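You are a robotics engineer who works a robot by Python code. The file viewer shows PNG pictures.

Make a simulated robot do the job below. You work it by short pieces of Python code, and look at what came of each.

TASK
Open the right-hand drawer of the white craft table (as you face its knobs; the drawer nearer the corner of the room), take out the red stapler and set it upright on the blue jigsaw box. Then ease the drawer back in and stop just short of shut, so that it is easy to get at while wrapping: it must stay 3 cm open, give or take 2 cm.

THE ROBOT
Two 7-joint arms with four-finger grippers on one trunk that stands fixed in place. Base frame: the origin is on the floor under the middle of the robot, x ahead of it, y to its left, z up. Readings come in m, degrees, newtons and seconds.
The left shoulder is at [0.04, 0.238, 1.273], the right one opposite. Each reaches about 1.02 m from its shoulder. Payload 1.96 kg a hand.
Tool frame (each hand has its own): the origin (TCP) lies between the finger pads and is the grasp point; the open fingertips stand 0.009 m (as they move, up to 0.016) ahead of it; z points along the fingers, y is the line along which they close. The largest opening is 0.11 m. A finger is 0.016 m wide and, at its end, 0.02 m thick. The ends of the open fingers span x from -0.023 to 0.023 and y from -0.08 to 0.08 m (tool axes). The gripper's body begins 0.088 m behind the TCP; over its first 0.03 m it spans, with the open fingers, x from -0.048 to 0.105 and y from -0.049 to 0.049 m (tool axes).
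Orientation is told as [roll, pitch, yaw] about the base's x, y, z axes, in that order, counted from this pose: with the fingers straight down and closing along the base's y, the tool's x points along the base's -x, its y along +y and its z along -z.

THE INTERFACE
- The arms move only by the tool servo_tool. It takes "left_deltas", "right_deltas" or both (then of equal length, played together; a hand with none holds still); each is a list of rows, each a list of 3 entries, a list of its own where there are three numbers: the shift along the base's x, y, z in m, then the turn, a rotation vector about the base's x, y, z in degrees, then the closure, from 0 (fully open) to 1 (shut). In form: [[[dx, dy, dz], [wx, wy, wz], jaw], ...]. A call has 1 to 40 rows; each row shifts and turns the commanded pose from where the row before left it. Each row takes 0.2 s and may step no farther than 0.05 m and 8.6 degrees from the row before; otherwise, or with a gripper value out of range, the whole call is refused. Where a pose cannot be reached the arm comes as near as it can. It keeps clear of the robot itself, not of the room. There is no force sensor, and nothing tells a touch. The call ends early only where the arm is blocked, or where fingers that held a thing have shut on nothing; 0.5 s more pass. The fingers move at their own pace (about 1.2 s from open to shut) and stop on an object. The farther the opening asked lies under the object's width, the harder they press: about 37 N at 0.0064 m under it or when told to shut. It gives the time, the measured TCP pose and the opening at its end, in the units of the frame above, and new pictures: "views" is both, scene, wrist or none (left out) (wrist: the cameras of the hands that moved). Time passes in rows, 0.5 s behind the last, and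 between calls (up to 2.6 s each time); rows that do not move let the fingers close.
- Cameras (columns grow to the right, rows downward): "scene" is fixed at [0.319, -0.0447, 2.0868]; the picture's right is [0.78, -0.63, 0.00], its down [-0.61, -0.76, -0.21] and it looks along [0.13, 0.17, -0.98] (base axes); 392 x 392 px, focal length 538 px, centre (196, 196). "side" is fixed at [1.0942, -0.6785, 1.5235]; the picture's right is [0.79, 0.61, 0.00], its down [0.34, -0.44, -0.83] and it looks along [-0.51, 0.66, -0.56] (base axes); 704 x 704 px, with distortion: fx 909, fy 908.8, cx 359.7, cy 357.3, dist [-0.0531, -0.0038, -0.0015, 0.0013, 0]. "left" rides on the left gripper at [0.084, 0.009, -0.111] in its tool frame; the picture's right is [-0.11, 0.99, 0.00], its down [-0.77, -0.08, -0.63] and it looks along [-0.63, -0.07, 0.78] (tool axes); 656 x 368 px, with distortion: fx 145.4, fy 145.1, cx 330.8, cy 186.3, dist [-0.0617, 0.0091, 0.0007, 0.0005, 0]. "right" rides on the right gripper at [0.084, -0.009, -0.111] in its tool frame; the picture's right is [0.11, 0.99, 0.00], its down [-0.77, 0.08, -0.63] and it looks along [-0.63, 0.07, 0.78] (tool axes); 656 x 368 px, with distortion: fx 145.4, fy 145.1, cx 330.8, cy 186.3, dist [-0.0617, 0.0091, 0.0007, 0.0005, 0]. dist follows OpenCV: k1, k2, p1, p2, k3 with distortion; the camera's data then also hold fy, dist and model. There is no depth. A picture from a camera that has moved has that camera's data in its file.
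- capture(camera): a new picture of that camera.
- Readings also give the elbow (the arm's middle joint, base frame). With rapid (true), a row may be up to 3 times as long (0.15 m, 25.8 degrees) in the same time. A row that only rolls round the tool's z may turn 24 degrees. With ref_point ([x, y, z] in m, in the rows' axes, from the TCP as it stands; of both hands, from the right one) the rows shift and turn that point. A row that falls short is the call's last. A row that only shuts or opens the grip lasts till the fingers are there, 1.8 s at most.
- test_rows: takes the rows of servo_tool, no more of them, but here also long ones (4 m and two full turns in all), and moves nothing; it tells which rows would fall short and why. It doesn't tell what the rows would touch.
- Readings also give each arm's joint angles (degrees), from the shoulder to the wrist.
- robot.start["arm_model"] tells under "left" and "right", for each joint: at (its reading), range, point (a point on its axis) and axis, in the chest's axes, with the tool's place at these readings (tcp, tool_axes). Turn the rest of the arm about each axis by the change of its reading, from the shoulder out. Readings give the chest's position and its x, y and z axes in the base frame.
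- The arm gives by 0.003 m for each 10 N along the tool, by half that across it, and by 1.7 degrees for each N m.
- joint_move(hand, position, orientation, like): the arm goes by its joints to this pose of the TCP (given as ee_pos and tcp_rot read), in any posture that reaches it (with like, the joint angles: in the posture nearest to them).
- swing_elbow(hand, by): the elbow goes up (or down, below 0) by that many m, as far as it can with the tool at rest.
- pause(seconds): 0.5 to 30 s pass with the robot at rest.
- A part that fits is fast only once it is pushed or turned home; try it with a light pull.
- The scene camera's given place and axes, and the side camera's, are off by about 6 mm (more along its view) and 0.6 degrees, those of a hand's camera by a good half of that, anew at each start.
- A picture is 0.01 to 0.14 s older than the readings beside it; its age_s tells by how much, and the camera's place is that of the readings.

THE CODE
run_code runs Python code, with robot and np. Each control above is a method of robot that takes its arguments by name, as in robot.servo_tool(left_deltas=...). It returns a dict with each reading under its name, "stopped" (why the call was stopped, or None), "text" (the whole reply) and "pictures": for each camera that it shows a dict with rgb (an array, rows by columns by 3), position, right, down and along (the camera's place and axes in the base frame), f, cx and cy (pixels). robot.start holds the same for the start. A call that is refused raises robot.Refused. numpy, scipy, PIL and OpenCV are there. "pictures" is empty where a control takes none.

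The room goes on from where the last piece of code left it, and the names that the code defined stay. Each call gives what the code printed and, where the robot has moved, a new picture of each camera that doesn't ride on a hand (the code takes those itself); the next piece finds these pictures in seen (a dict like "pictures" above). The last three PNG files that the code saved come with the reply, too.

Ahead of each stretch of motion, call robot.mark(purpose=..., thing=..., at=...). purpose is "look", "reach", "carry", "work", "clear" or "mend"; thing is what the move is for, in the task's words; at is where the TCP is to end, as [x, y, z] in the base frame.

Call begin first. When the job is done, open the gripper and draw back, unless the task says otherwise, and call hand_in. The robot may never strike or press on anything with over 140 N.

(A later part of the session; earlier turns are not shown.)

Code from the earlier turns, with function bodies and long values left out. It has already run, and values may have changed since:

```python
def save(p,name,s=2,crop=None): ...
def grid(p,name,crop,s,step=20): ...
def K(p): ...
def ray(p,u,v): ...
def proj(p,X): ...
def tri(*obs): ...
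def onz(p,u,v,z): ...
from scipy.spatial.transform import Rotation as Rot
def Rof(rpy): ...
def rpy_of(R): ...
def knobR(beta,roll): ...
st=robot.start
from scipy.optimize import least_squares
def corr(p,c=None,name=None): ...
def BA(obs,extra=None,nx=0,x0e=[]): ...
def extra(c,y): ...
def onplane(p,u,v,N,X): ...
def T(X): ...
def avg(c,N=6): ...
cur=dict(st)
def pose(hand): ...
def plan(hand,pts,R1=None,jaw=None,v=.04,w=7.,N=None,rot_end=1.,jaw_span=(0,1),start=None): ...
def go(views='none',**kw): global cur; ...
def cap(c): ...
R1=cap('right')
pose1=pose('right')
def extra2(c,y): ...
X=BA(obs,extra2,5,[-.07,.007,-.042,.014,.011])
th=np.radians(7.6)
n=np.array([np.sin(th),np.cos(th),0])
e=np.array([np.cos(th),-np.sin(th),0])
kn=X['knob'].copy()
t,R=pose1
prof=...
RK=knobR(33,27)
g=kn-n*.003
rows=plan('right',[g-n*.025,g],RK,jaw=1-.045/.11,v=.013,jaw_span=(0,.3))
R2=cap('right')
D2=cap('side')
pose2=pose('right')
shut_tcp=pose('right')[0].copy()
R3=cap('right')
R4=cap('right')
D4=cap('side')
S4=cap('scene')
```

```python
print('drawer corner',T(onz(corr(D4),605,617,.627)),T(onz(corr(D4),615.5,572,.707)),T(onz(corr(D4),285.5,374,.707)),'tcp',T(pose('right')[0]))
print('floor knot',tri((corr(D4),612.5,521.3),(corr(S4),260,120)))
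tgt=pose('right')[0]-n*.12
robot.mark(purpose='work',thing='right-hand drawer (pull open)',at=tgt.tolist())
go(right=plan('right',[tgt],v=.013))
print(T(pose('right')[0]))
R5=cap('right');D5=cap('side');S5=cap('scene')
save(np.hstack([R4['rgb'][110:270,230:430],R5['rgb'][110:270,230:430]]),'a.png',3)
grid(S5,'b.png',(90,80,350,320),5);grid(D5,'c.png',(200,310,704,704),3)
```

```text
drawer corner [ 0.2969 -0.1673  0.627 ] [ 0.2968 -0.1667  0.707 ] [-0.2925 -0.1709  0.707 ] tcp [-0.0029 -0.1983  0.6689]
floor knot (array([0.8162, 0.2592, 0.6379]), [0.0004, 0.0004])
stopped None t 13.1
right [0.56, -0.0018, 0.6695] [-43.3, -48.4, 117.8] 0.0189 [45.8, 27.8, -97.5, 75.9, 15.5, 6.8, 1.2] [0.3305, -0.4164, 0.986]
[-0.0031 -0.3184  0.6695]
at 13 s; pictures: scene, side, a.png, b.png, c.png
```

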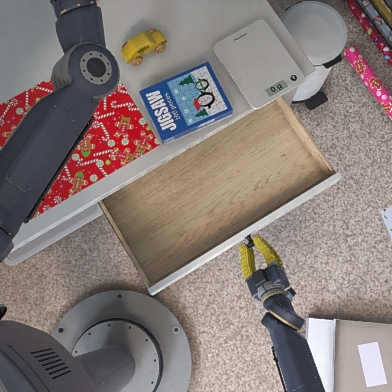

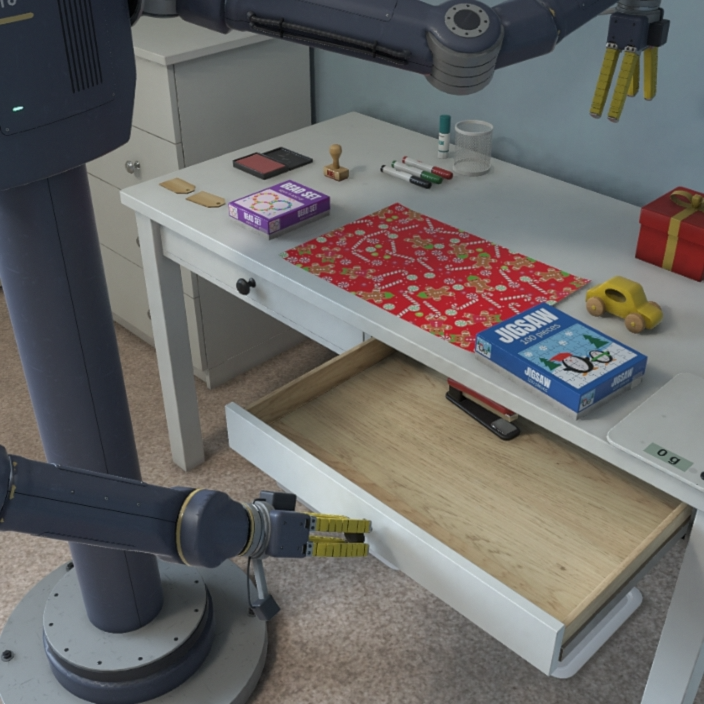

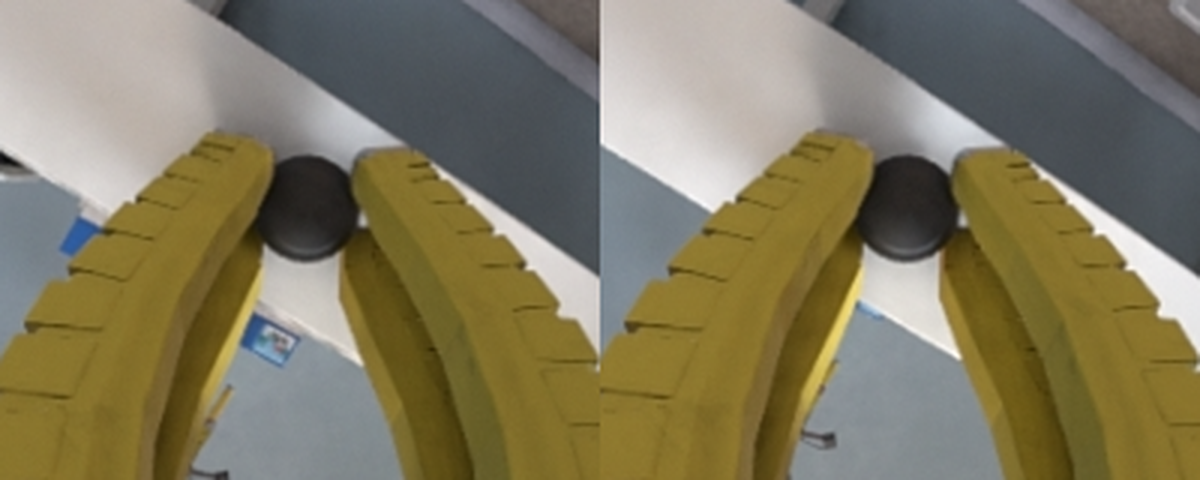

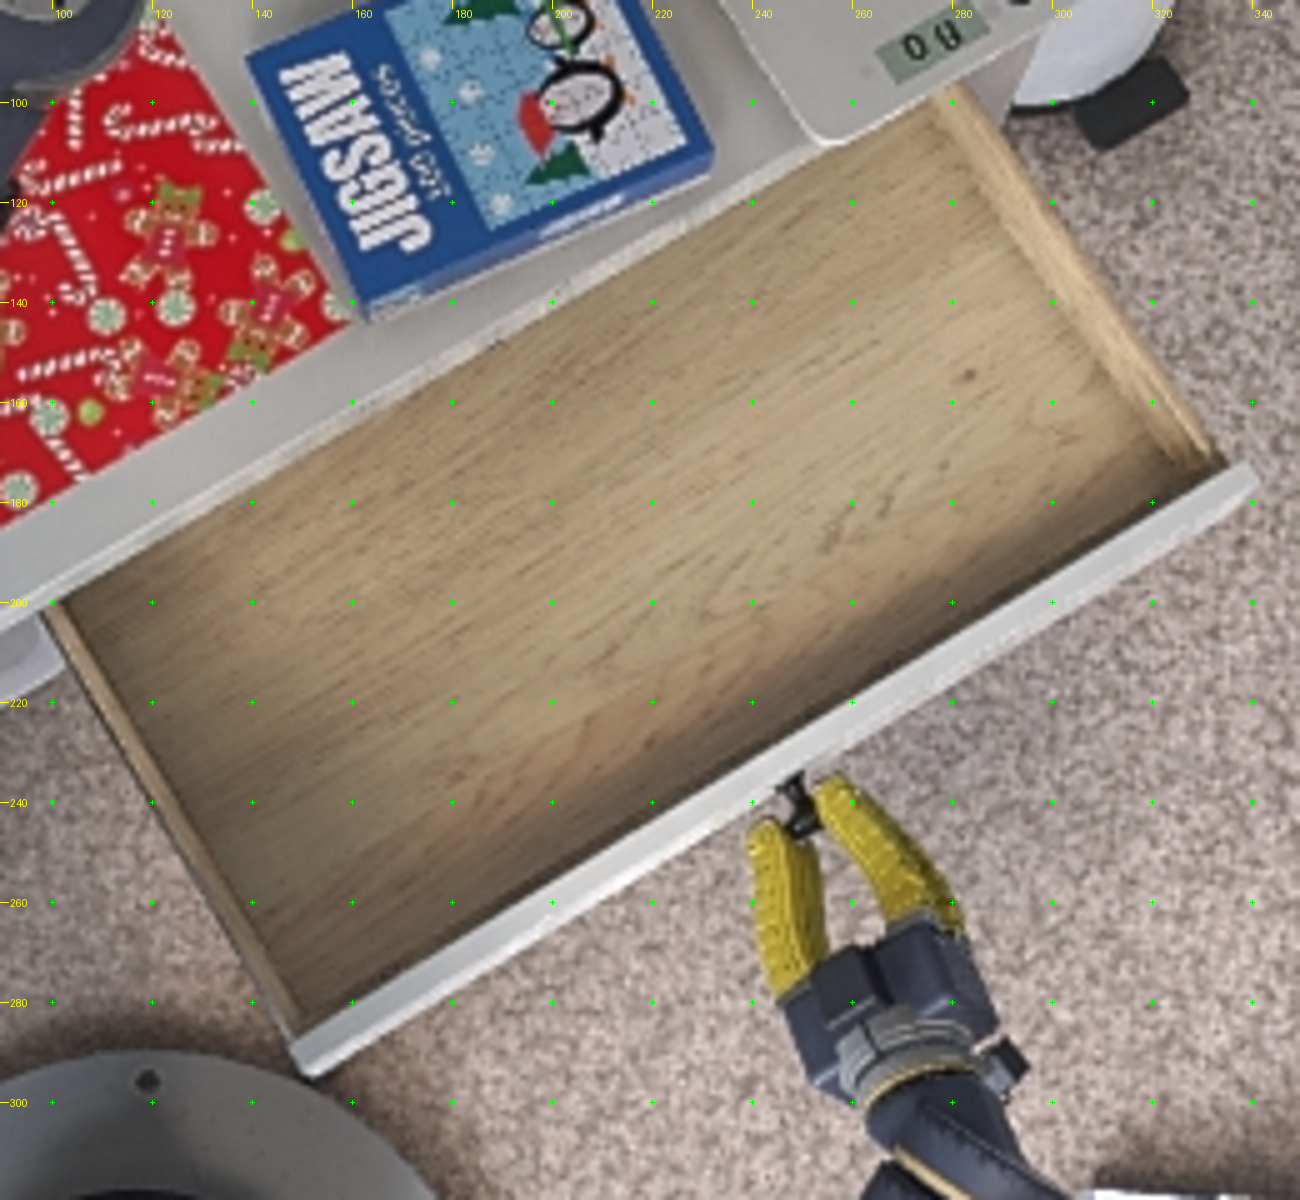

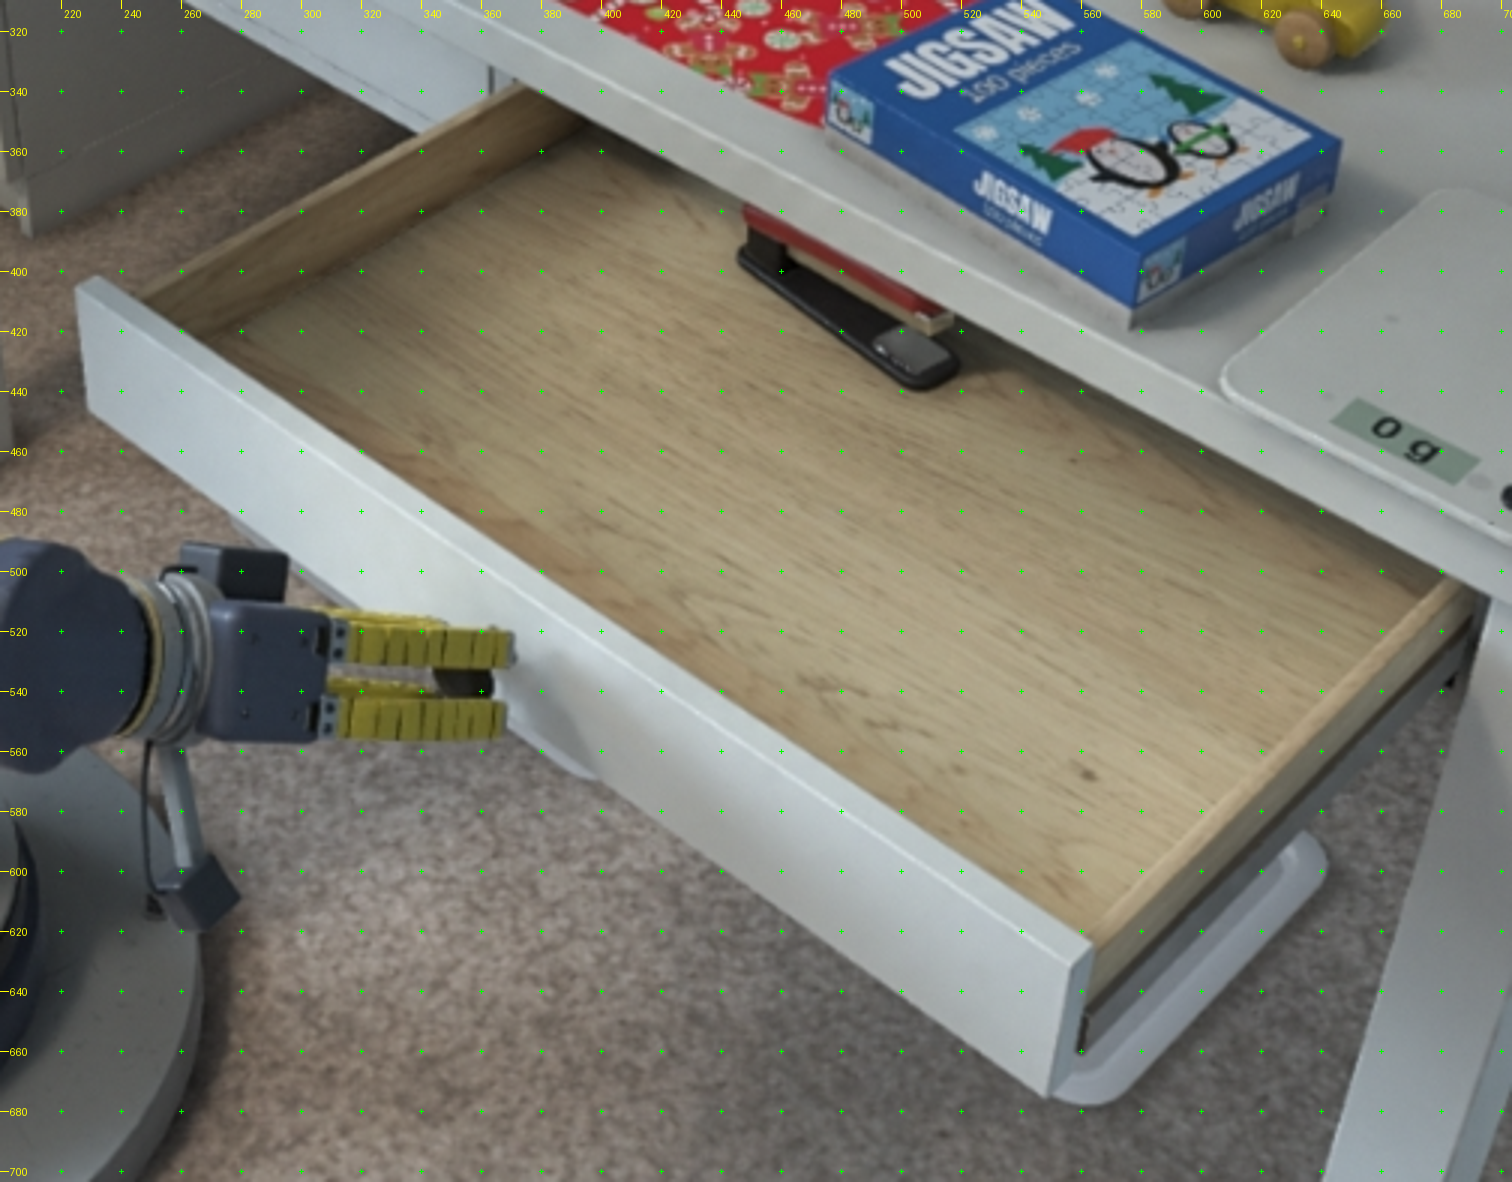

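```python
grid(D5,'a.png',(430,365,535,450),12,5)
Dc=corr(D5)
print('front',T(onz(Dc,548.5,675.5,.627)),T(onz(Dc,556.5,631,.707)))
for uv,z in [((446,397),.638),((501,439),.638),((519,432),.641),((504,427),.648)]: print(uv,T(onz(Dc,*uv,z)))
print(robot.test_rows(right_deltas=[[list(-n*.15),[0,0,0],1.]])['text'])
```

```text
front [ 0.2975 -0.2878  0.627 ] [ 0.2974 -0.2887  0.707 ]
(446, 397) [-0.1339  0.0333  0.638 ]
(501, 439) [-0.0032  0.0098  0.638 ]
(519, 432) [0.0081 0.0398 0.641 ]
(504, 427) [-0.011  0.026  0.648]
every row is in reach
at 13 s; pictures: scene, side, a.png
```

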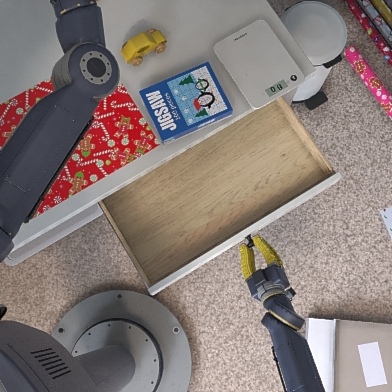

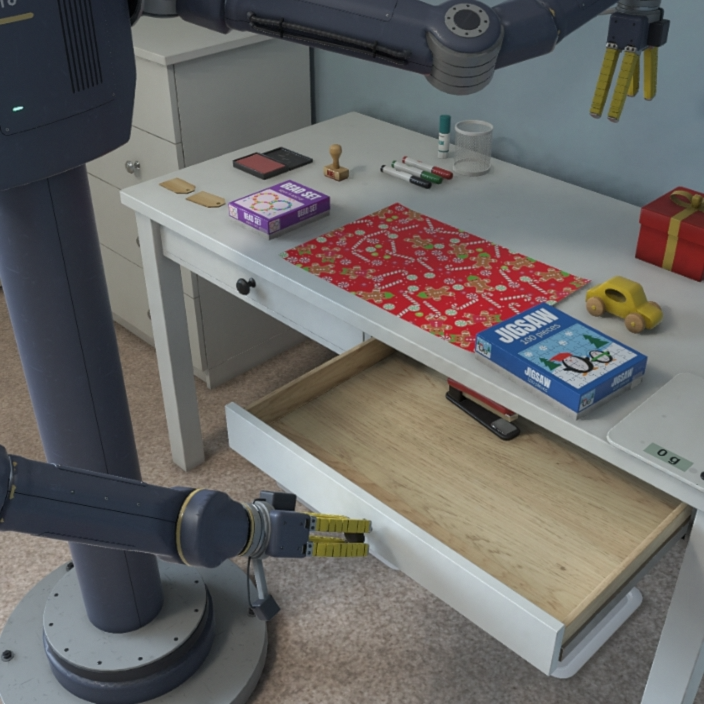

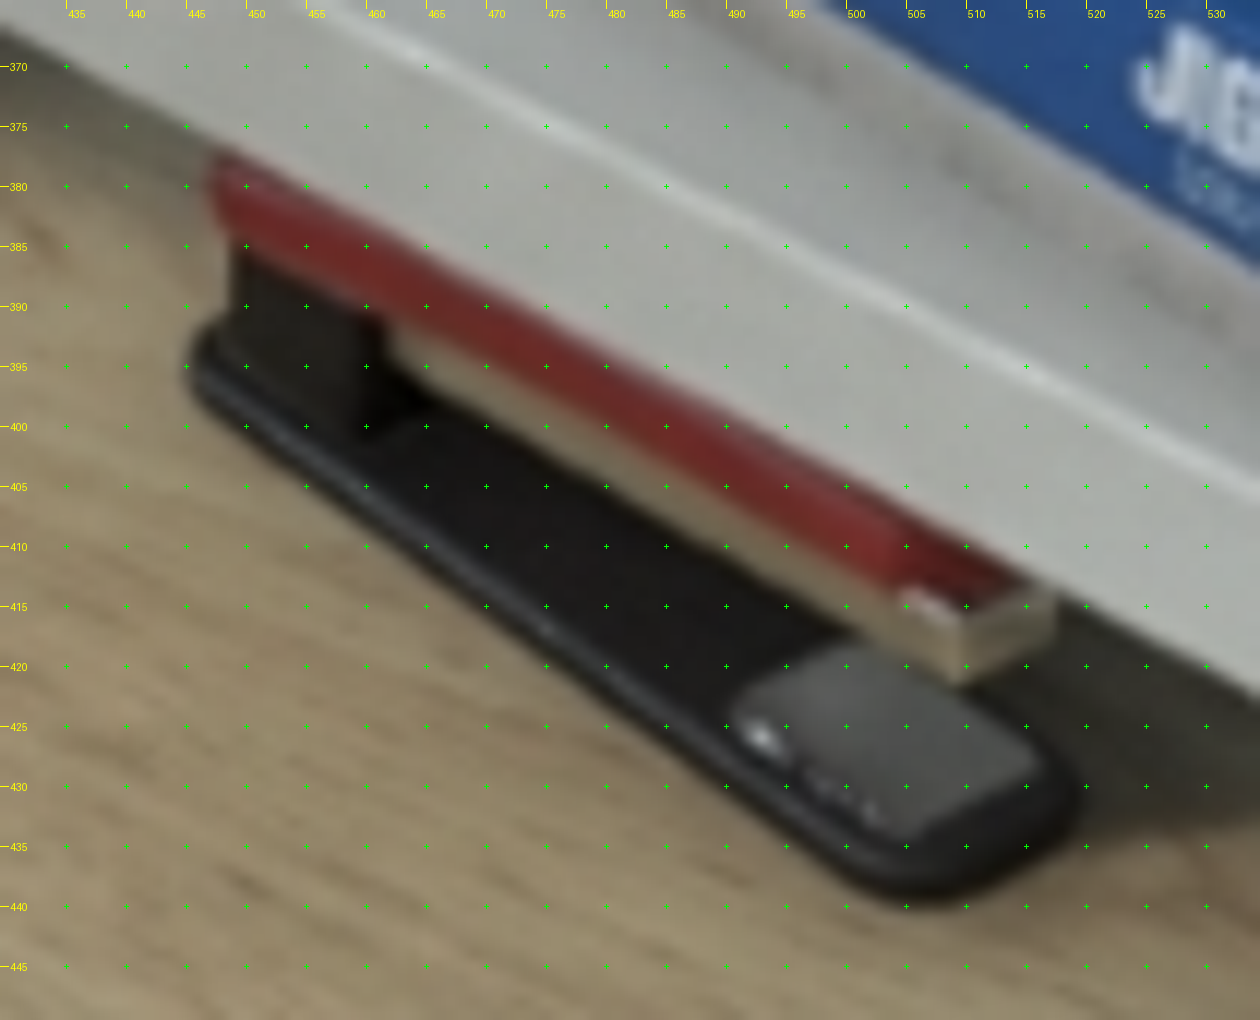

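```python
def W(a,b,z): 
    q=kn+a*e+b*n; q[2]=z; return q
RL=Rof([0,0,-17.6])
p0,Ra=pose('left')
pts=[W(-.063,-.075,.86),W(-.063,-.075,.66),W(-.063,-.075,.87),np.array([.648,.39,.87]),np.array([.648,.39,.815])]
rows=[];q=p0
for i,p in enumerate(pts):
    rows.append([list(p-q),[0,0,-17.6 if i==0 else 0],.4]);q=p
print(pts,robot.test_rows(left_deltas=rows)['text'])
```

```text
[array([0.53283419, 0.24739099, 0.86      ]), array([0.53283419, 0.24739099, 0.66      ]), array([0.53283419, 0.24739099, 0.87      ]), array([0.648, 0.39 , 0.87 ]), array([0.648, 0.39 , 0.815])] left hand would fall short: row 1, 2, 3 (row 1: the arm would meet the robot's body; short by 0.045 m and 2.0 degrees; another posture of the arm reaches the last pose)
at 13 s; pictures: scene, side
```

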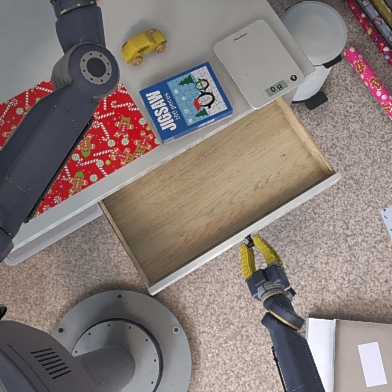

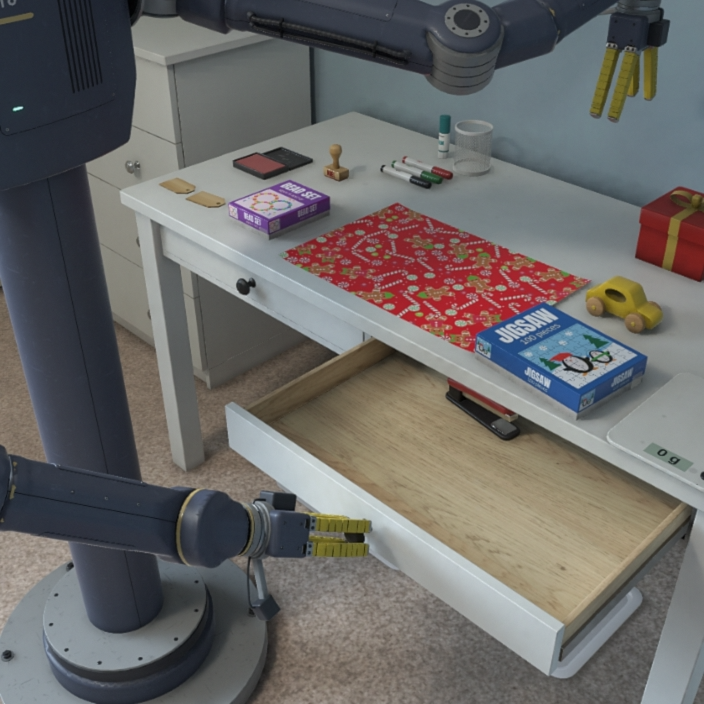

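```python
AM=robot.start['arm_model'];CH=np.array(st['chest position'])
def fk(hand,q):
    m=AM[hand];Rm=np.eye(3);tm=np.zeros(3);pts=[]
    for i in range(7):
        p=np.array(m['point'][i]);a=np.array(m['axis'][i]);pts.append(Rm@p+tm+CH)
        Ri=Rot.from_rotvec(a/np.linalg.norm(a)*np.radians(q[i]-m['at'][i])).as_matrix()
        tm=tm+Rm@(p-Ri@p);Rm=Rm@Ri
    return Rm@np.array(m['tcp'])+tm+CH,Rm@np.array(m['tool_axes']).T,np.array(pts)
def ik(hand,p,R,q0,wq=1e-5):
    rg=np.array(AM[hand]['range'])
    def f(q):
        a,b,_=fk(hand,q);return np.r_[a-p,.3*Rot.from_matrix(b@R.T).as_rotvec(),wq*(q-q0)]
    s=least_squares(f,np.clip(q0,rg[:,0]+3,rg[:,1]-3),bounds=(rg[:,0]+2,rg[:,1]-2))
    return s.x,np.linalg.norm(s.fun[:6])
ql=np.array(cur['left_joint angles'])
print(fk('right',cur['right_joint angles'])[0])
rng=np.random.default_rng(0);sol=[]
for i in range(50):
    q,err=ik('left',pts[0],RL,ql+rng.normal(0,45 if i else 0.001,7))
    if err<1e-3: sol.append((np.abs(q-ql).max(),q))
for d,q in sorted(sol,key=lambda x:x[0]): print(round(d),q.round(),fk('left',q)[2][3].round(2))
```

```text
[ 0.56067026 -0.00114511  0.66968977]
95 [ 32.  28. -31. 107. 151. 162. 130.] [0.28 0.43 0.95]
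95 [ 32.  28. -31. 107. 151. 162. 130.] [0.28 0.43 0.95]
95 [ 32.  28. -31. 107. 151. 162. 130.] [0.28 0.43 0.95]
95 [ 32.  28. -31. 107. 151. 162. 130.] [0.28 0.43 0.95]
at 13 s; pictures: none, as the robot has not moved
```

```python
hov=W(-.063,-.075,.85)
def ik3(hand,p,R,q0,j3):
    rg=np.array(AM[hand]['range'])
    def f(q):
        a,b,_=fk(hand,q);return np.r_[a-p,.3*Rot.from_matrix(b@R.T).as_rotvec(),.003*(q[2]-j3)]
    s=least_squares(f,np.clip(q0,rg[:,0]+3,rg[:,1]-3),bounds=(rg[:,0]+2,rg[:,1]-2))
    return s.x,np.linalg.norm(s.fun)
q=sol[0][1];C={}
for j3 in [-30,-45,-60,-75,-90]:
    q,err=ik3('left',hov,RL,q,j3);C[j3]=q
    print(j3,q.round(),round(err,4),fk('left',q)[2][3].round(2))
for j3 in [-45,-60]:
  for s in np.linspace(0,1,7):
    a,b,c=fk('left',ql+(C[j3]-ql)*s);print(a.round(3),rpy_of(b).round(),c[3].round(2))
# servo alternatives
for via in [[.6,.5,.9],[.5,.5,.88],[.7,.45,.95],[.45,.5,.9],[.78,.42,1.0]]:
    rows=plan('left',[via,hov],RL)
    print(via,robot.test_rows(left_deltas=rows+[[[0,0,-.19],[0,0,0],0]])['text'])
```

```text
-30 [ 31.  27. -30. 106. 152. 160. 131.] 0.0 [0.27 0.43 0.94]
-45 [ 36.  31. -39. 106. 162. 153. 143.] 0.0243 [0.29 0.45 0.97]
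-60 [ 40.  32. -46. 107. 162. 154. 147.] 0.057 [0.31 0.45 0.99]
-75 [ 44.  32. -53. 107. 162. 156. 151.] 0.0895 [0.32 0.45 1.  ]
-90 [ 47.  33. -61. 109. 162. 156. 156.] 0.122 [0.34 0.45 1.02]
[0.56  0.724 1.052] [-0. -0.  0.] [0.44 0.42 1.19]
[0.583 0.741 1.101] [11. -9. 10.] [0.42 0.42 1.15]
[0.63  0.708 1.14 ] [ 18. -19.  11.] [0.41 0.43 1.11]
[0.682 0.621 1.138] [ 21. -25.   4.] [0.39 0.43 1.08]
[0.705 0.493 1.079] [ 19. -24.  -4.] [0.36 0.44 1.04]
[0.661 0.355 0.971] [ 12. -15. -11.] [0.33 0.44 1.  ]
[0.532 0.242 0.853] [  3.   1. -18.] [0.29 0.45 0.97]
[0.56  0.724 1.052] [-0. -0.  0.] [0.44 0.42 1.19]
[0.586 0.741 1.113] [ 12. -10.  10.] [0.43 0.42 1.15]
[0.637 0.703 1.161] [ 20. -21.  11.] [0.41 0.43 1.12]
[0.693 0.608 1.163] [ 23. -27.   4.] [0.39 0.43 1.09]
[0.715 0.475 1.1  ] [ 21. -26.  -5.] [0.37 0.44 1.05]
[0.667 0.337 0.983] [ 15. -15. -12.] [0.34 0.44 1.02]
[0.529 0.234 0.856] [  6.   3. -17.] [0.31 0.45 0.99]
[0.6, 0.5, 0.9] left hand would fall short: row 15, 16, 17 (row 15: the arm would meet the robot's body; short by 0.02 m and 1.0 degrees; another posture of the arm reaches the last pose)
[0.5, 0.5, 0.88] left hand would fall short: row 15, 16, 17 (row 15: the arm would meet the robot's body; short by 0.022 m and 1.0 degrees; another posture of the arm reaches the last pose)
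[0.7, 0.45, 0.95] left hand would fall short: row 16, 17, 18 (row 16: the arm would meet the robot's body; short by 0.024 m and 1.0 degrees; another posture of the arm reaches the last pose)
[0.45, 0.5, 0.9] left hand would fall short: row 15, 16, 17 (row 15: joint 2, 3 at its end (1 is at the shoulder); short by 0.027 m and 1.0 degrees; another posture of the arm reaches the last pose)
[0.78, 0.42, 1.0] left hand would fall short: row 17, 18, 19, 20 (row 17: the arm would meet the robot's body; short by 0.009 m and 0.0 degrees; another posture of the arm reaches the last pose)
at 13 s; pictures: scene, side
```

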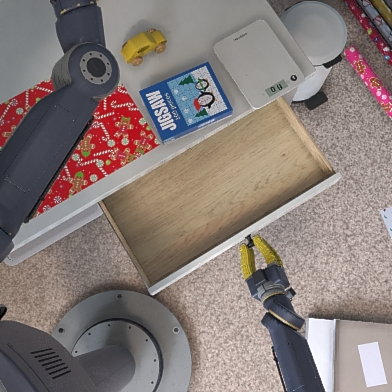

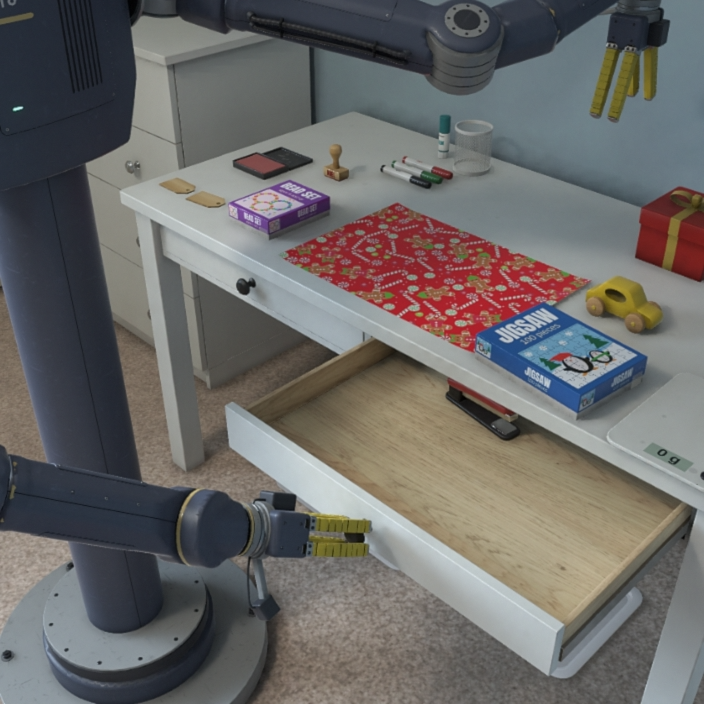

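```python
def seqtest(R,pts,hand='left'):
    p0,Ra=pose(hand);rows=[];q=p0
    for i,p in enumerate(pts):
        rows.append([list(np.array(p)-q),list(Rot.from_matrix(R@Ra.T).as_rotvec(degrees=True)) if i==0 else [0,0,0],.4]);q=np.array(p)
    return robot.test_rows(**{hand+'_deltas':rows})['text']
pts=[[.58,.45,.9],W(-.063,-.075,.80),W(-.063,-.075,.66),W(-.063,-.075,.85),np.array([.648,.39,.85]),np.array([.648,.39,.815])]
for lean in [-30,-25,-20,-15,-10,-5,0,5,10,15,20]:
    print(lean,Rof([0,lean,-17.6])[:,2].round(2),seqtest(Rof([0,lean,-17.6]),pts))
for j3 in [-30,-45,-60,-75,-90]:
    q,err=ik3('left',hov,RL,np.array([50,30,-60,100,-30,-120,-30.]),j3)
    print(j3,q.round(),round(err,4),fk('left',q)[2][3].round(2))
```

```text
-30 [ 0.48 -0.15 -0.87] left hand would fall short: row 2, 4 (row 2: joint 2, 3 at its end (1 is at the shoulder); short by 0.01 m and 0.0 degrees; another posture of the arm reaches the last pose)
-25 [ 0.4  -0.13 -0.91] left hand would fall short: row 2, 3, 4 (row 2: joint 2, 3 at its end (1 is at the shoulder); short by 0.013 m and 0.0 degrees; another posture of the arm reaches the last pose)
-20 [ 0.33 -0.1  -0.94] left hand would fall short: row 2, 3, 4 (row 2: joint 2, 3 at its end (1 is at the shoulder); short by 0.017 m and 0.0 degrees; another posture of the arm reaches the last pose)
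-15 [ 0.25 -0.08 -0.97] left hand would fall short: row 2, 3, 4 (row 2: joint 2, 3 at its end (1 is at the shoulder); short by 0.019 m and 0.0 degrees; another posture of the arm reaches the last pose)
-10 [ 0.17 -0.05 -0.98] left hand would fall short: row 2, 3, 4 (row 2: joint 2, 3 at its end (1 is at the shoulder); short by 0.021 m and 0.0 degrees; another posture of the arm reaches the last pose)
-5 [ 0.08 -0.03 -1.  ] left hand would fall short: row 2, 3, 4 (row 2: joint 2, 3 at its end (1 is at the shoulder); short by 0.022 m and 0.0 degrees; another posture of the arm reaches the last pose)
0 [ 0.  0. -1.] left hand would fall short: row 2, 3, 4 (row 2: joint 2, 3 at its end (1 is at the shoulder); short by 0.021 m and 0.0 degrees; another posture of the arm reaches the last pose)
5 [-0.08  0.03 -1.  ] left hand would fall short: row 2, 3, 4 (row 2: joint 2, 3 at its end (1 is at the shoulder); short by 0.02 m and 0.0 degrees; another posture of the arm reaches the last pose)
10 [-0.17  0.05 -0.98] left hand would fall short: row 2, 4 (row 2: joint 2, 3 at its end (1 is at the shoulder); short by 0.016 m and 0.0 degrees; another posture of the arm reaches the last pose)
15 [-0.25  0.08 -0.97] left hand would fall short: row 2, 4 (row 2: joint 2, 3 at its end (1 is at the shoulder); short by 0.01 m and 0.0 degrees; another posture of the arm reaches the last pose)
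20 [-0.33  0.1  -0.94] left hand would fall short: row 4 (row 4: joint 2, 3 at its end (1 is at the shoulder); short by 0.06 m and 0.0 degrees; another posture of the arm reaches the last pose)
-30 [  31.   27.  -30.  106.  113. -160.   91.] 0.0 [0.27 0.43 0.94]
-45 [  39.   36.  -45.  106.  104. -136.   82.] 0.0 [0.29 0.48 1.  ]
-60 [  48.   41.  -60.  106.  102. -120.   78.] 0.0 [0.31 0.51 1.05]
-75 [  58.   44.  -75.  106.  100. -107.   76.] 0.0 [0.33 0.53 1.1 ]
-90 [ 68.  45. -90. 106. 100. -95.  74.] 0.0 [0.35 0.53 1.15]
at 13 s; pictures: scene, side
```

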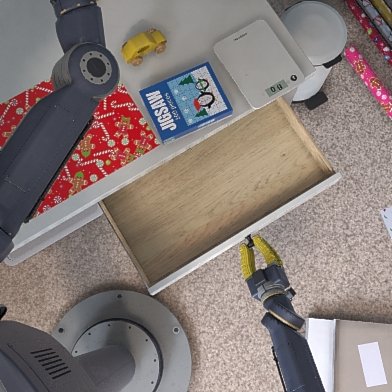

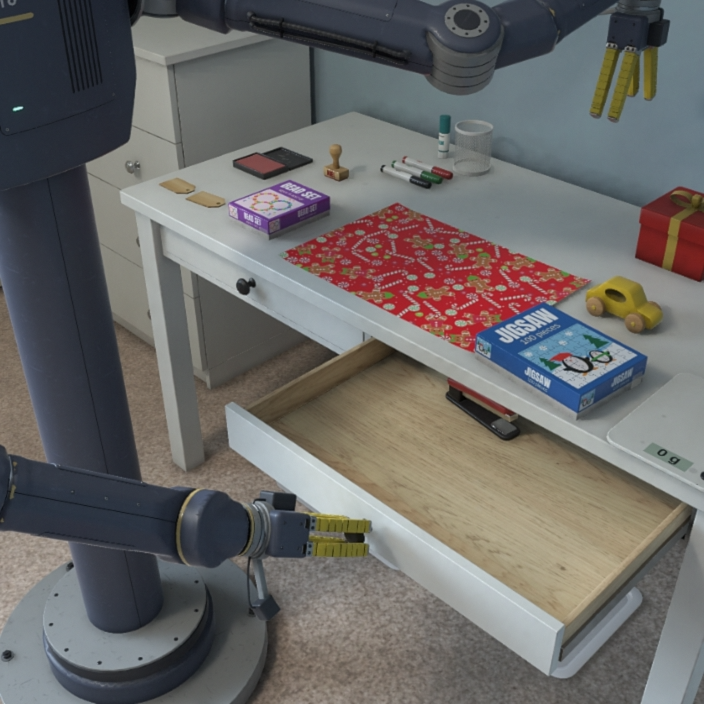

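```python
qn=np.array([48,41,-60,106,102,-120,78.])
for s in np.linspace(0,1,9):
    a,b,c=fk('left',ql+(qn-ql)*s);print(a.round(3),rpy_of(b).round(),c[3].round(2))
tgt=pose('right')[0]-n*.095
robot.mark(purpose='work',thing='right-hand drawer (pull open)',at=tgt.tolist())
go(right=plan('right',[tgt],v=.011))
print(T(pose('right')[0]),T(tgt))
R6=cap('right');D6=cap('side');S6=cap('scene')
save(np.hstack([R5['rgb'][110:270,230:430],R6['rgb'][110:270,230:430]]),'a.png',3)
grid(S6,'b.png',(90,80,310,240),6);grid(D6,'c.png',(340,310,704,600),4)
```

```text
[0.56  0.724 1.052] [-0. -0.  0.] [0.44 0.42 1.19]
[0.491 0.848 1.173] [38. 22. -4.] [0.43 0.43 1.17]
[0.497 0.877 1.372] [86. 42. 12.] [0.42 0.44 1.16]
[0.582 0.77  1.546] [148.  44.  46.] [0.41 0.45 1.14]
[0.702 0.558 1.591] [-162.   24.   64.] [0.39 0.46 1.12]
[0.781 0.331 1.471] [-122.   -0.   60.] [0.38 0.47 1.1 ]
[0.767 0.185 1.239] [-81. -17.  40.] [0.36 0.48 1.08]
[0.664 0.165 1.003] [-36. -17.  10.] [0.34 0.5  1.07]
[0.534 0.242 0.85 ] [ -1.   0. -18.] [0.31 0.51 1.05]
stopped None t 15.6
right [0.5481, -0.0956, 0.6694] [-43.3, -48.6, 117.6] 0.0189 [46.2, 36.8, -99.4, 78.4, 12.4, 14.6, -0.2] [0.3051, -0.4797, 1.0088]
[-0.0025 -0.413   0.6694] [-0.0031 -0.4134  0.6695]
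at 16 s; pictures: scene, side, a.png, b.png, c.png
```

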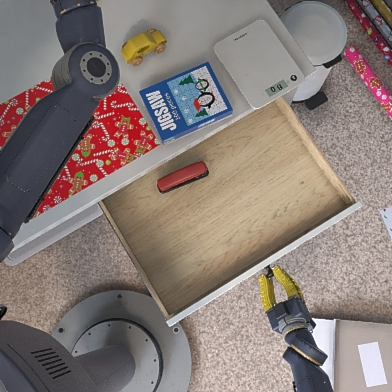

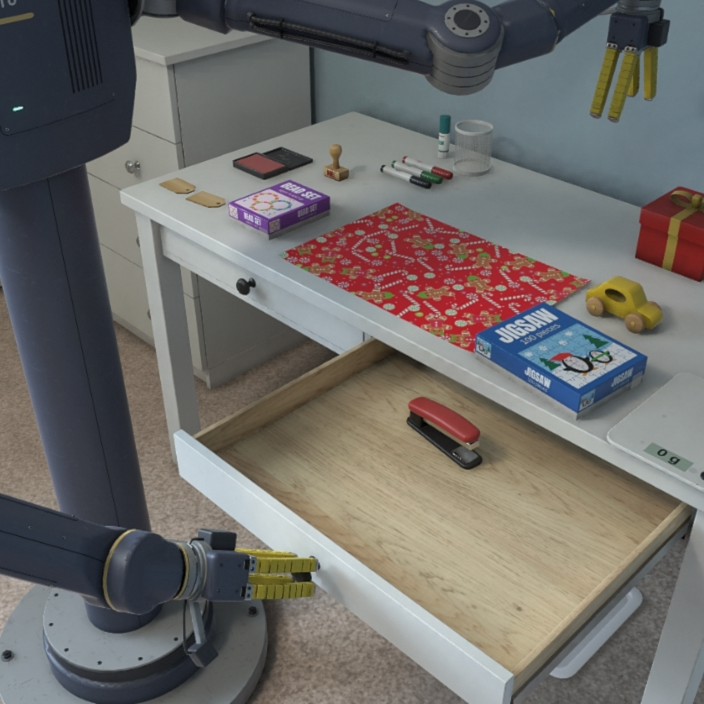

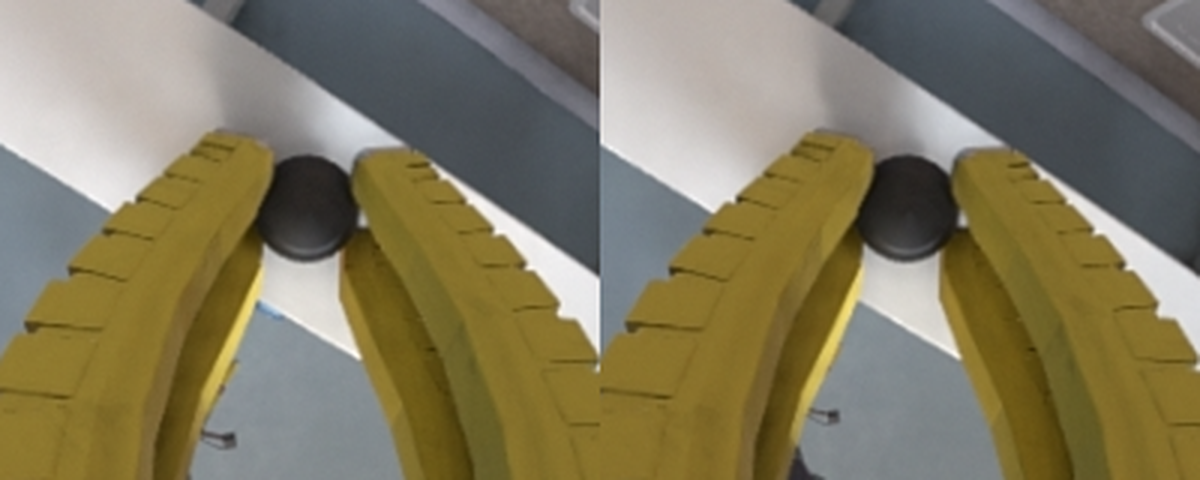

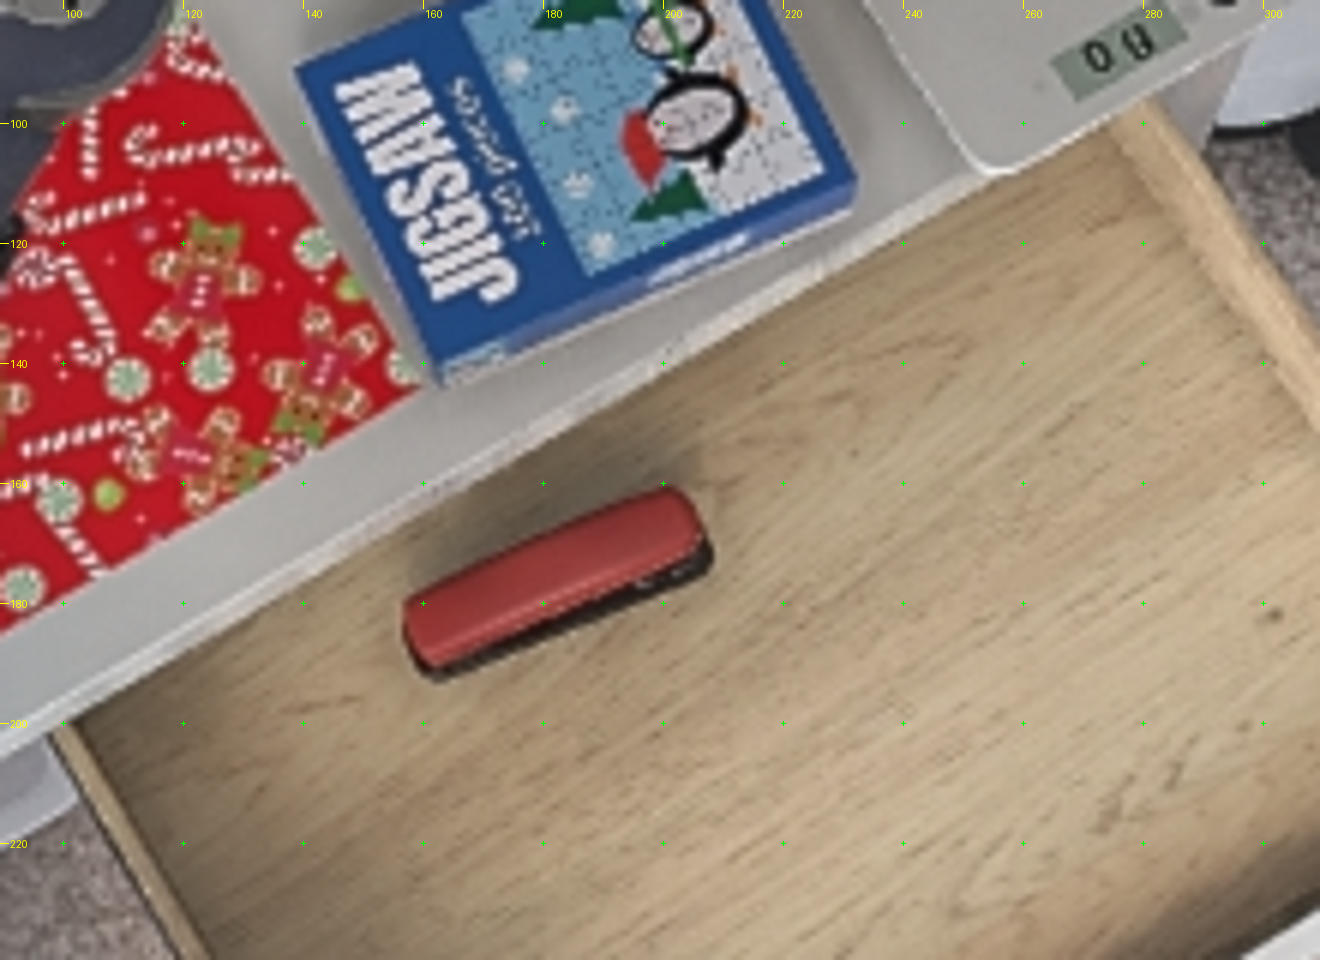

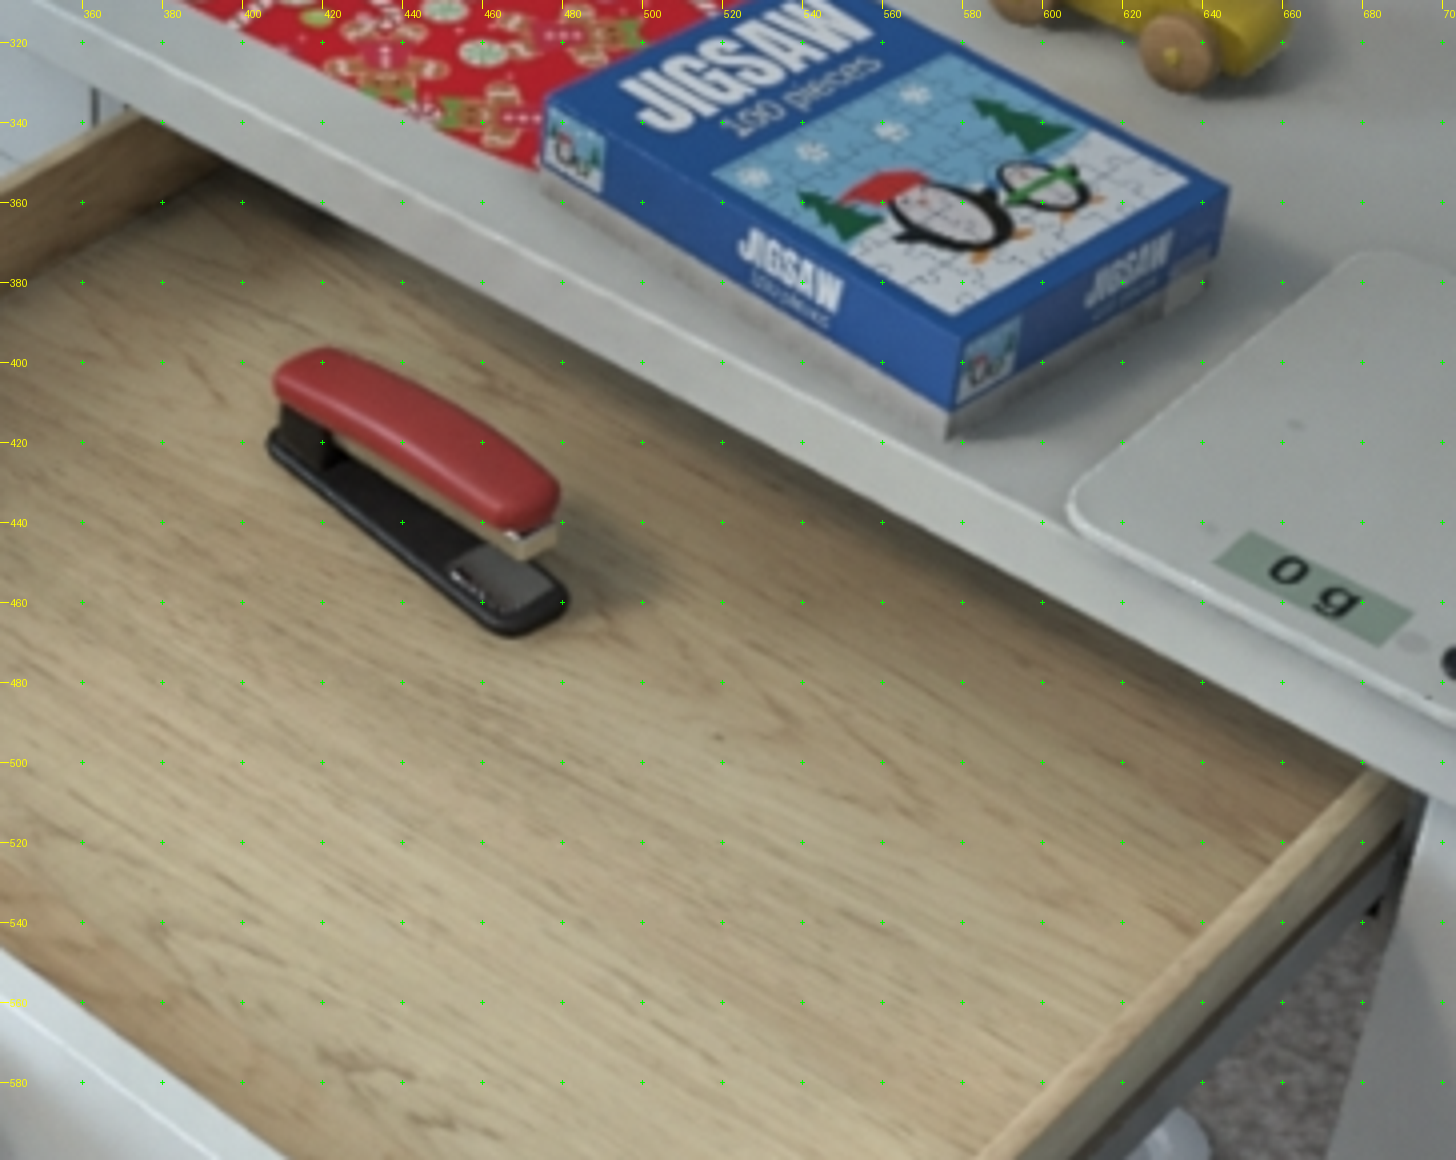

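```python
Dc,Sc=corr(D6),corr(S6)
for nm,a,b in [('rear top',(414,399.5),(158.8,184.3)),('front top',(473,435),(203.5,164.8)),('mid top',(444,412.5),(181,174.3)),('knot',(519,493.5),(232,155)),('base rear',(407,423.5),(161.5,193)),('base front',(464,468),(207.5,175))]:
    x,er=tri((Dc,*a),(Sc,*b));print(nm,x,T(x),er)
for uv in [(157,179.5),(162,190.3),(201.5,160.5),(207,170),(179,168.5),(184,180.5)]: print(uv,onz(Sc,*uv,.682))
print('drawer',T(onz(Dc,173.5,435,.707)))
rg=np.array(AM['left']['range'])
for lean in [0,-8,-15]:
  R=Rof([0,lean,-17.6])
  for p in [W(-.065,-.086,.80),W(-.065,-.086,.66),W(-.065,-.086,.84),np.array([.648,.39,.84]),np.array([.648,.39,.815]),np.array([.648,.39,.92])]:
    out=[];q=C[-30]
    for j3 in [0,-10,-20,-30,-40,-50,-60]:
        q1,err=ik3('left',p,R,q,j3)
        if err<1e-3: out.append((j3,int(q1[4]),int(q1[5]),round(fk('left',q1)[2][3][2],2)))
    print(lean,p.round(2),out)
```

```text
rear top [0.4675 0.2842 0.6761] [-0.1326 -0.0472  0.6761] [0.0004, 0.0004]
front top [0.5949 0.2475 0.6904] [-0.0015 -0.0667  0.6904] [0.0005, 0.0005]
mid top [0.5315 0.2661 0.6905] [-0.0668 -0.0566  0.6905] [0.0016, 0.0016]
knot [0.686  0.2296 0.6394] [ 0.0912 -0.0724  0.6394] [0.0008, 0.0008]
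base rear [0.4633 0.2705 0.6348] [-0.135  -0.0613  0.6348] [0.0012, 0.0012]
base front [0.5948 0.2282 0.6406] [ 0.001  -0.0858  0.6406] [0.0009, 0.0009]
(157, 179.5) [0.4717 0.2967 0.682 ]
(162, 190.3) [0.4635 0.2645 0.682 ]
(201.5, 160.5) [0.5997 0.2619 0.682 ]
(207, 170) [0.5942 0.2315 0.682 ]
(179, 168.5) [0.5376 0.2831 0.682 ]
(184, 180.5) [0.5269 0.2482 0.682 ]
drawer [-0.2914 -0.384   0.707 ]
0 [0.53 0.24 0.8 ] [(-20, 134, 161, np.float64(0.89)), (-30, 157, 147, np.float64(0.92))]
0 [0.53 0.24 0.66] [(0, 135, 126, np.float64(0.85)), (-10, 145, 125, np.float64(0.86)), (-20, 157, 121, np.float64(0.87))]
0 [0.53 0.24 0.84] [(-30, 150, 159, np.float64(0.94))]
0 [0.65 0.39 0.84] [(0, 129, 152, np.float64(0.95)), (-10, 146, 146, np.float64(0.97))]
0 [0.65 0.39 0.82] [(0, 135, 145, np.float64(0.95)), (-10, 150, 139, np.float64(0.96))]
0 [0.65 0.39 0.92] [(-20, 150, 158, np.float64(1.02))]
-8 [0.53 0.24 0.8 ] [(0, 113, 159, np.float64(0.86)), (-10, 132, 152, np.float64(0.87)), (-20, 150, 142, np.float64(0.89))]
-8 [0.53 0.24 0.66] [(0, 144, 116, np.float64(0.84)), (-10, 154, 114, np.float64(0.85))]
-8 [0.53 0.24 0.84] [(-20, 143, 155, np.float64(0.9))]
-8 [0.65 0.39 0.84] [(0, 145, 140, np.float64(0.94)), (-10, 161, 133, np.float64(0.96))]
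-8 [0.65 0.39 0.82] [(0, 149, 134, np.float64(0.93))]
-8 [0.65 0.39 0.92] [(-10, 149, 152, np.float64(0.98))]
-15 [0.53 0.24 0.8 ] [(0, 131, 143, np.float64(0.85)), (-10, 145, 137, np.float64(0.86)), (-20, 160, 129, np.float64(0.89))]
-15 [0.53 0.24 0.66] [(0, 152, 106, np.float64(0.84)), (-10, 160, 104, np.float64(0.85))]
-15 [0.53 0.24 0.84] [(0, 117, 159, np.float64(0.86)), (-10, 137, 150, np.float64(0.87)), (-20, 156, 139, np.float64(0.9))]
-15 [0.65 0.39 0.84] [(0, 157, 129, np.float64(0.93))]
-15 [0.65 0.39 0.82] [(0, 160, 124, np.float64(0.92))]
-15 [0.65 0.39 0.92] [(0, 145, 149, np.float64(0.95))]
at 16 s; pictures: none, as the robot has not moved
```

```python
sc=np.array([.531,.264,.675])-n*.033
for lean in [-15,-20,-25]:
  R=Rof([0,lean,-16])
  for p in [np.r_[sc[:2],.83],sc,np.r_[sc[:2],.85],np.array([.648,.39,.86]),np.array([.648,.39,.832]),np.array([.62,.40,.93])]:
    out=[];q=np.array([15,0,0,110,130,135,130.])
    for j3 in [40,30,20,10,0,-10,-20]:
        q1,err=ik3('left',p,R,q,j3)
        if err<1e-3: out.append((j3,int(q1[1]),int(q1[4]),int(q1[5]),int(q1[6])))
    print(lean,p.round(2),out)
RL=Rof([0,-20,-16]);hov=np.r_[sc[:2],.83]
qh,err=ik3('left',hov,RL,q,0);print(qh,fk('left',qh)[2][3]);qg,_=ik3('left',sc,RL,q,0);print(fk('left',qg)[2])
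for s in np.linspace(0,1,11):
    a,b,c=fk('left',ql+(qh-ql)*s);print(a.round(3),rpy_of(b).round(),c[3].round(2))
```

```text
-15 [0.53 0.23 0.83] [(20, -19, 102, 148, 77), (10, -9, 107, 155, 85), (0, 1, 119, 155, 100), (-10, 12, 137, 148, 121), (-20, 21, 154, 138, 141)]
-15 [0.53 0.23 0.68] [(20, -15, 135, 109, 108), (10, -7, 141, 110, 117), (0, 1, 149, 110, 129), (-10, 9, 158, 107, 141)]
-15 [0.53 0.23 0.85] [(20, -19, 94, 156, 70), (-10, 12, 131, 156, 115), (-20, 22, 152, 143, 138)]
-15 [0.65 0.39 0.86] [(40, -8, 107, 137, 72), (30, -2, 114, 142, 78), (20, 4, 125, 143, 88), (10, 12, 139, 140, 101), (0, 20, 154, 134, 115)]
-15 [0.65 0.39 0.83] [(40, -8, 113, 131, 77), (30, -2, 120, 135, 84), (20, 4, 131, 136, 93), (10, 12, 143, 133, 105), (0, 19, 158, 128, 118)]
-15 [0.62 0.4  0.93] [(0, 24, 144, 155, 104)]
-20 [0.53 0.23 0.83] [(20, -18, 112, 141, 84), (10, -8, 119, 144, 95), (0, 2, 131, 143, 111), (-10, 13, 146, 136, 130), (-20, 23, 160, 128, 148)]
-20 [0.53 0.23 0.68] [(20, -15, 142, 103, 110), (10, -7, 148, 103, 120), (0, 1, 155, 102, 132)]
-20 [0.53 0.23 0.85] [(20, -19, 106, 148, 78), (10, -8, 113, 152, 88), (0, 2, 126, 150, 106), (-10, 13, 143, 143, 127), (-20, 23, 158, 133, 146)]
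-20 [0.65 0.39 0.86] [(40, -8, 115, 134, 74), (30, -2, 123, 137, 83), (20, 5, 134, 137, 94), (10, 13, 148, 133, 107)]
-20 [0.65 0.39 0.83] [(40, -8, 120, 128, 79), (30, -1, 128, 130, 87), (20, 5, 139, 130, 98), (10, 13, 152, 126, 111)]
-20 [0.62 0.4  0.93] [(40, -8, 90, 160, 50), (10, 17, 135, 156, 93), (0, 26, 158, 142, 116)]
-25 [0.53 0.23 0.83] [(20, -18, 122, 134, 90), (10, -7, 130, 135, 103), (0, 3, 141, 132, 120), (-10, 14, 153, 126, 138)]
-25 [0.53 0.23 0.68] [(20, -14, 149, 97, 112), (10, -6, 154, 96, 123), (0, 2, 160, 95, 135)]
-25 [0.53 0.23 0.85] [(20, -18, 117, 140, 85), (10, -7, 125, 142, 98), (0, 3, 137, 139, 116), (-10, 15, 151, 132, 135)]
-25 [0.65 0.39 0.86] [(40, -8, 123, 130, 77), (30, -1, 132, 132, 87), (20, 6, 143, 130, 100), (10, 14, 157, 125, 114)]
-25 [0.65 0.39 0.83] [(40, -7, 128, 125, 82), (30, -1, 137, 125, 91), (20, 6, 148, 123, 103), (10, 14, 160, 119, 116)]
-25 [0.62 0.4  0.93] [(40, -7, 101, 155, 56), (30, 0, 110, 159, 66), (20, 9, 128, 154, 84), (10, 18, 149, 143, 106)]
[ 1.24607173e+01  2.52456411e+00 -5.15207960e-07  1.17660555e+02
  1.31962581e+02  1.43370015e+02  1.11716271e+02] [0.16768975 0.25856648 0.84827556]
[[0.04       0.1619     1.2728    ]
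 [0.04       0.2391     1.2728    ]
 [0.05135079 0.24344675 1.14063047]
 [0.11092045 0.25363027 0.83500578]
 [0.22556402 0.25408002 0.83052686]
 [0.45169873 0.25275865 0.8891541 ]
 [0.46978629 0.24757316 0.83747285]]
[0.56  0.724 1.052] [-0. -0.  0.] [0.44 0.42 1.19]
[0.562 0.719 1.038] [ 5. -1.  5.] [0.43 0.4  1.14]
[0.57  0.706 1.026] [10. -3.  7.] [0.42 0.39 1.1 ]
[0.582 0.684 1.012] [14. -6.  8.] [0.41 0.37 1.06]
[0.595 0.65  0.995] [17. -9.  6.] [0.39 0.36 1.02]
[0.608 0.605 0.973] [ 19. -12.   3.] [0.36 0.34 0.98]
[0.615 0.547 0.947] [ 19. -15.  -0.] [0.33 0.33 0.95]
[0.614 0.479 0.916] [ 17. -17.  -5.] [0.29 0.31 0.92]
[0.601 0.402 0.884] [ 13. -18.  -9.] [0.26 0.29 0.89]
[0.572 0.318 0.854] [  8. -19. -13.] [0.21 0.28 0.87]
[0.527 0.231 0.83 ] [ -0. -20. -16.] [0.17 0.26 0.85]
at 16 s; pictures: none, as the robot has not moved
```

```python
tgt=pose('right')[0]-n*.033
robot.mark(purpose='work',thing='right-hand drawer (pull open)',at=tgt.tolist())
rr=plan('right',[tgt],v=.009)
go(right=rr,left=[[[0,0,0],[0,0,0],(1-.062/.11)*(i+1)/len(rr)] for i in range(len(rr))])
print(T(pose('right')[0]),T(tgt))
R7=cap('right');D7=cap('side');S7=cap('scene')
save(np.hstack([R6['rgb'][110:270,230:430],R7['rgb'][110:270,230:430]]),'a.png',3)
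grid(S7,'b.png',(140,140,240,220),12,10);grid(D7,'c.png',(370,380,500,500),9,10)
```

```text
stopped None t 17.3
right [0.5435, -0.1289, 0.6698] [-43.2, -48.6, 117.7] 0.0189 [46.3, 39.8, -100.2, 78.3, 11.0, 18.2, -0.8] [0.2943, -0.4969, 1.0194]
left [0.5597, 0.7234, 1.0517] [0.0, 0.0, 0.0] 0.0634 [75.6, 19.5, 64.8, 61.6, 64.2, 139.2, 53.2] [0.441, 0.4124, 1.1877]
[-0.0027 -0.4466  0.6698] [-0.0025 -0.446   0.6694]
at 17 s; pictures: scene, side, a.png, b.png, c.png
```

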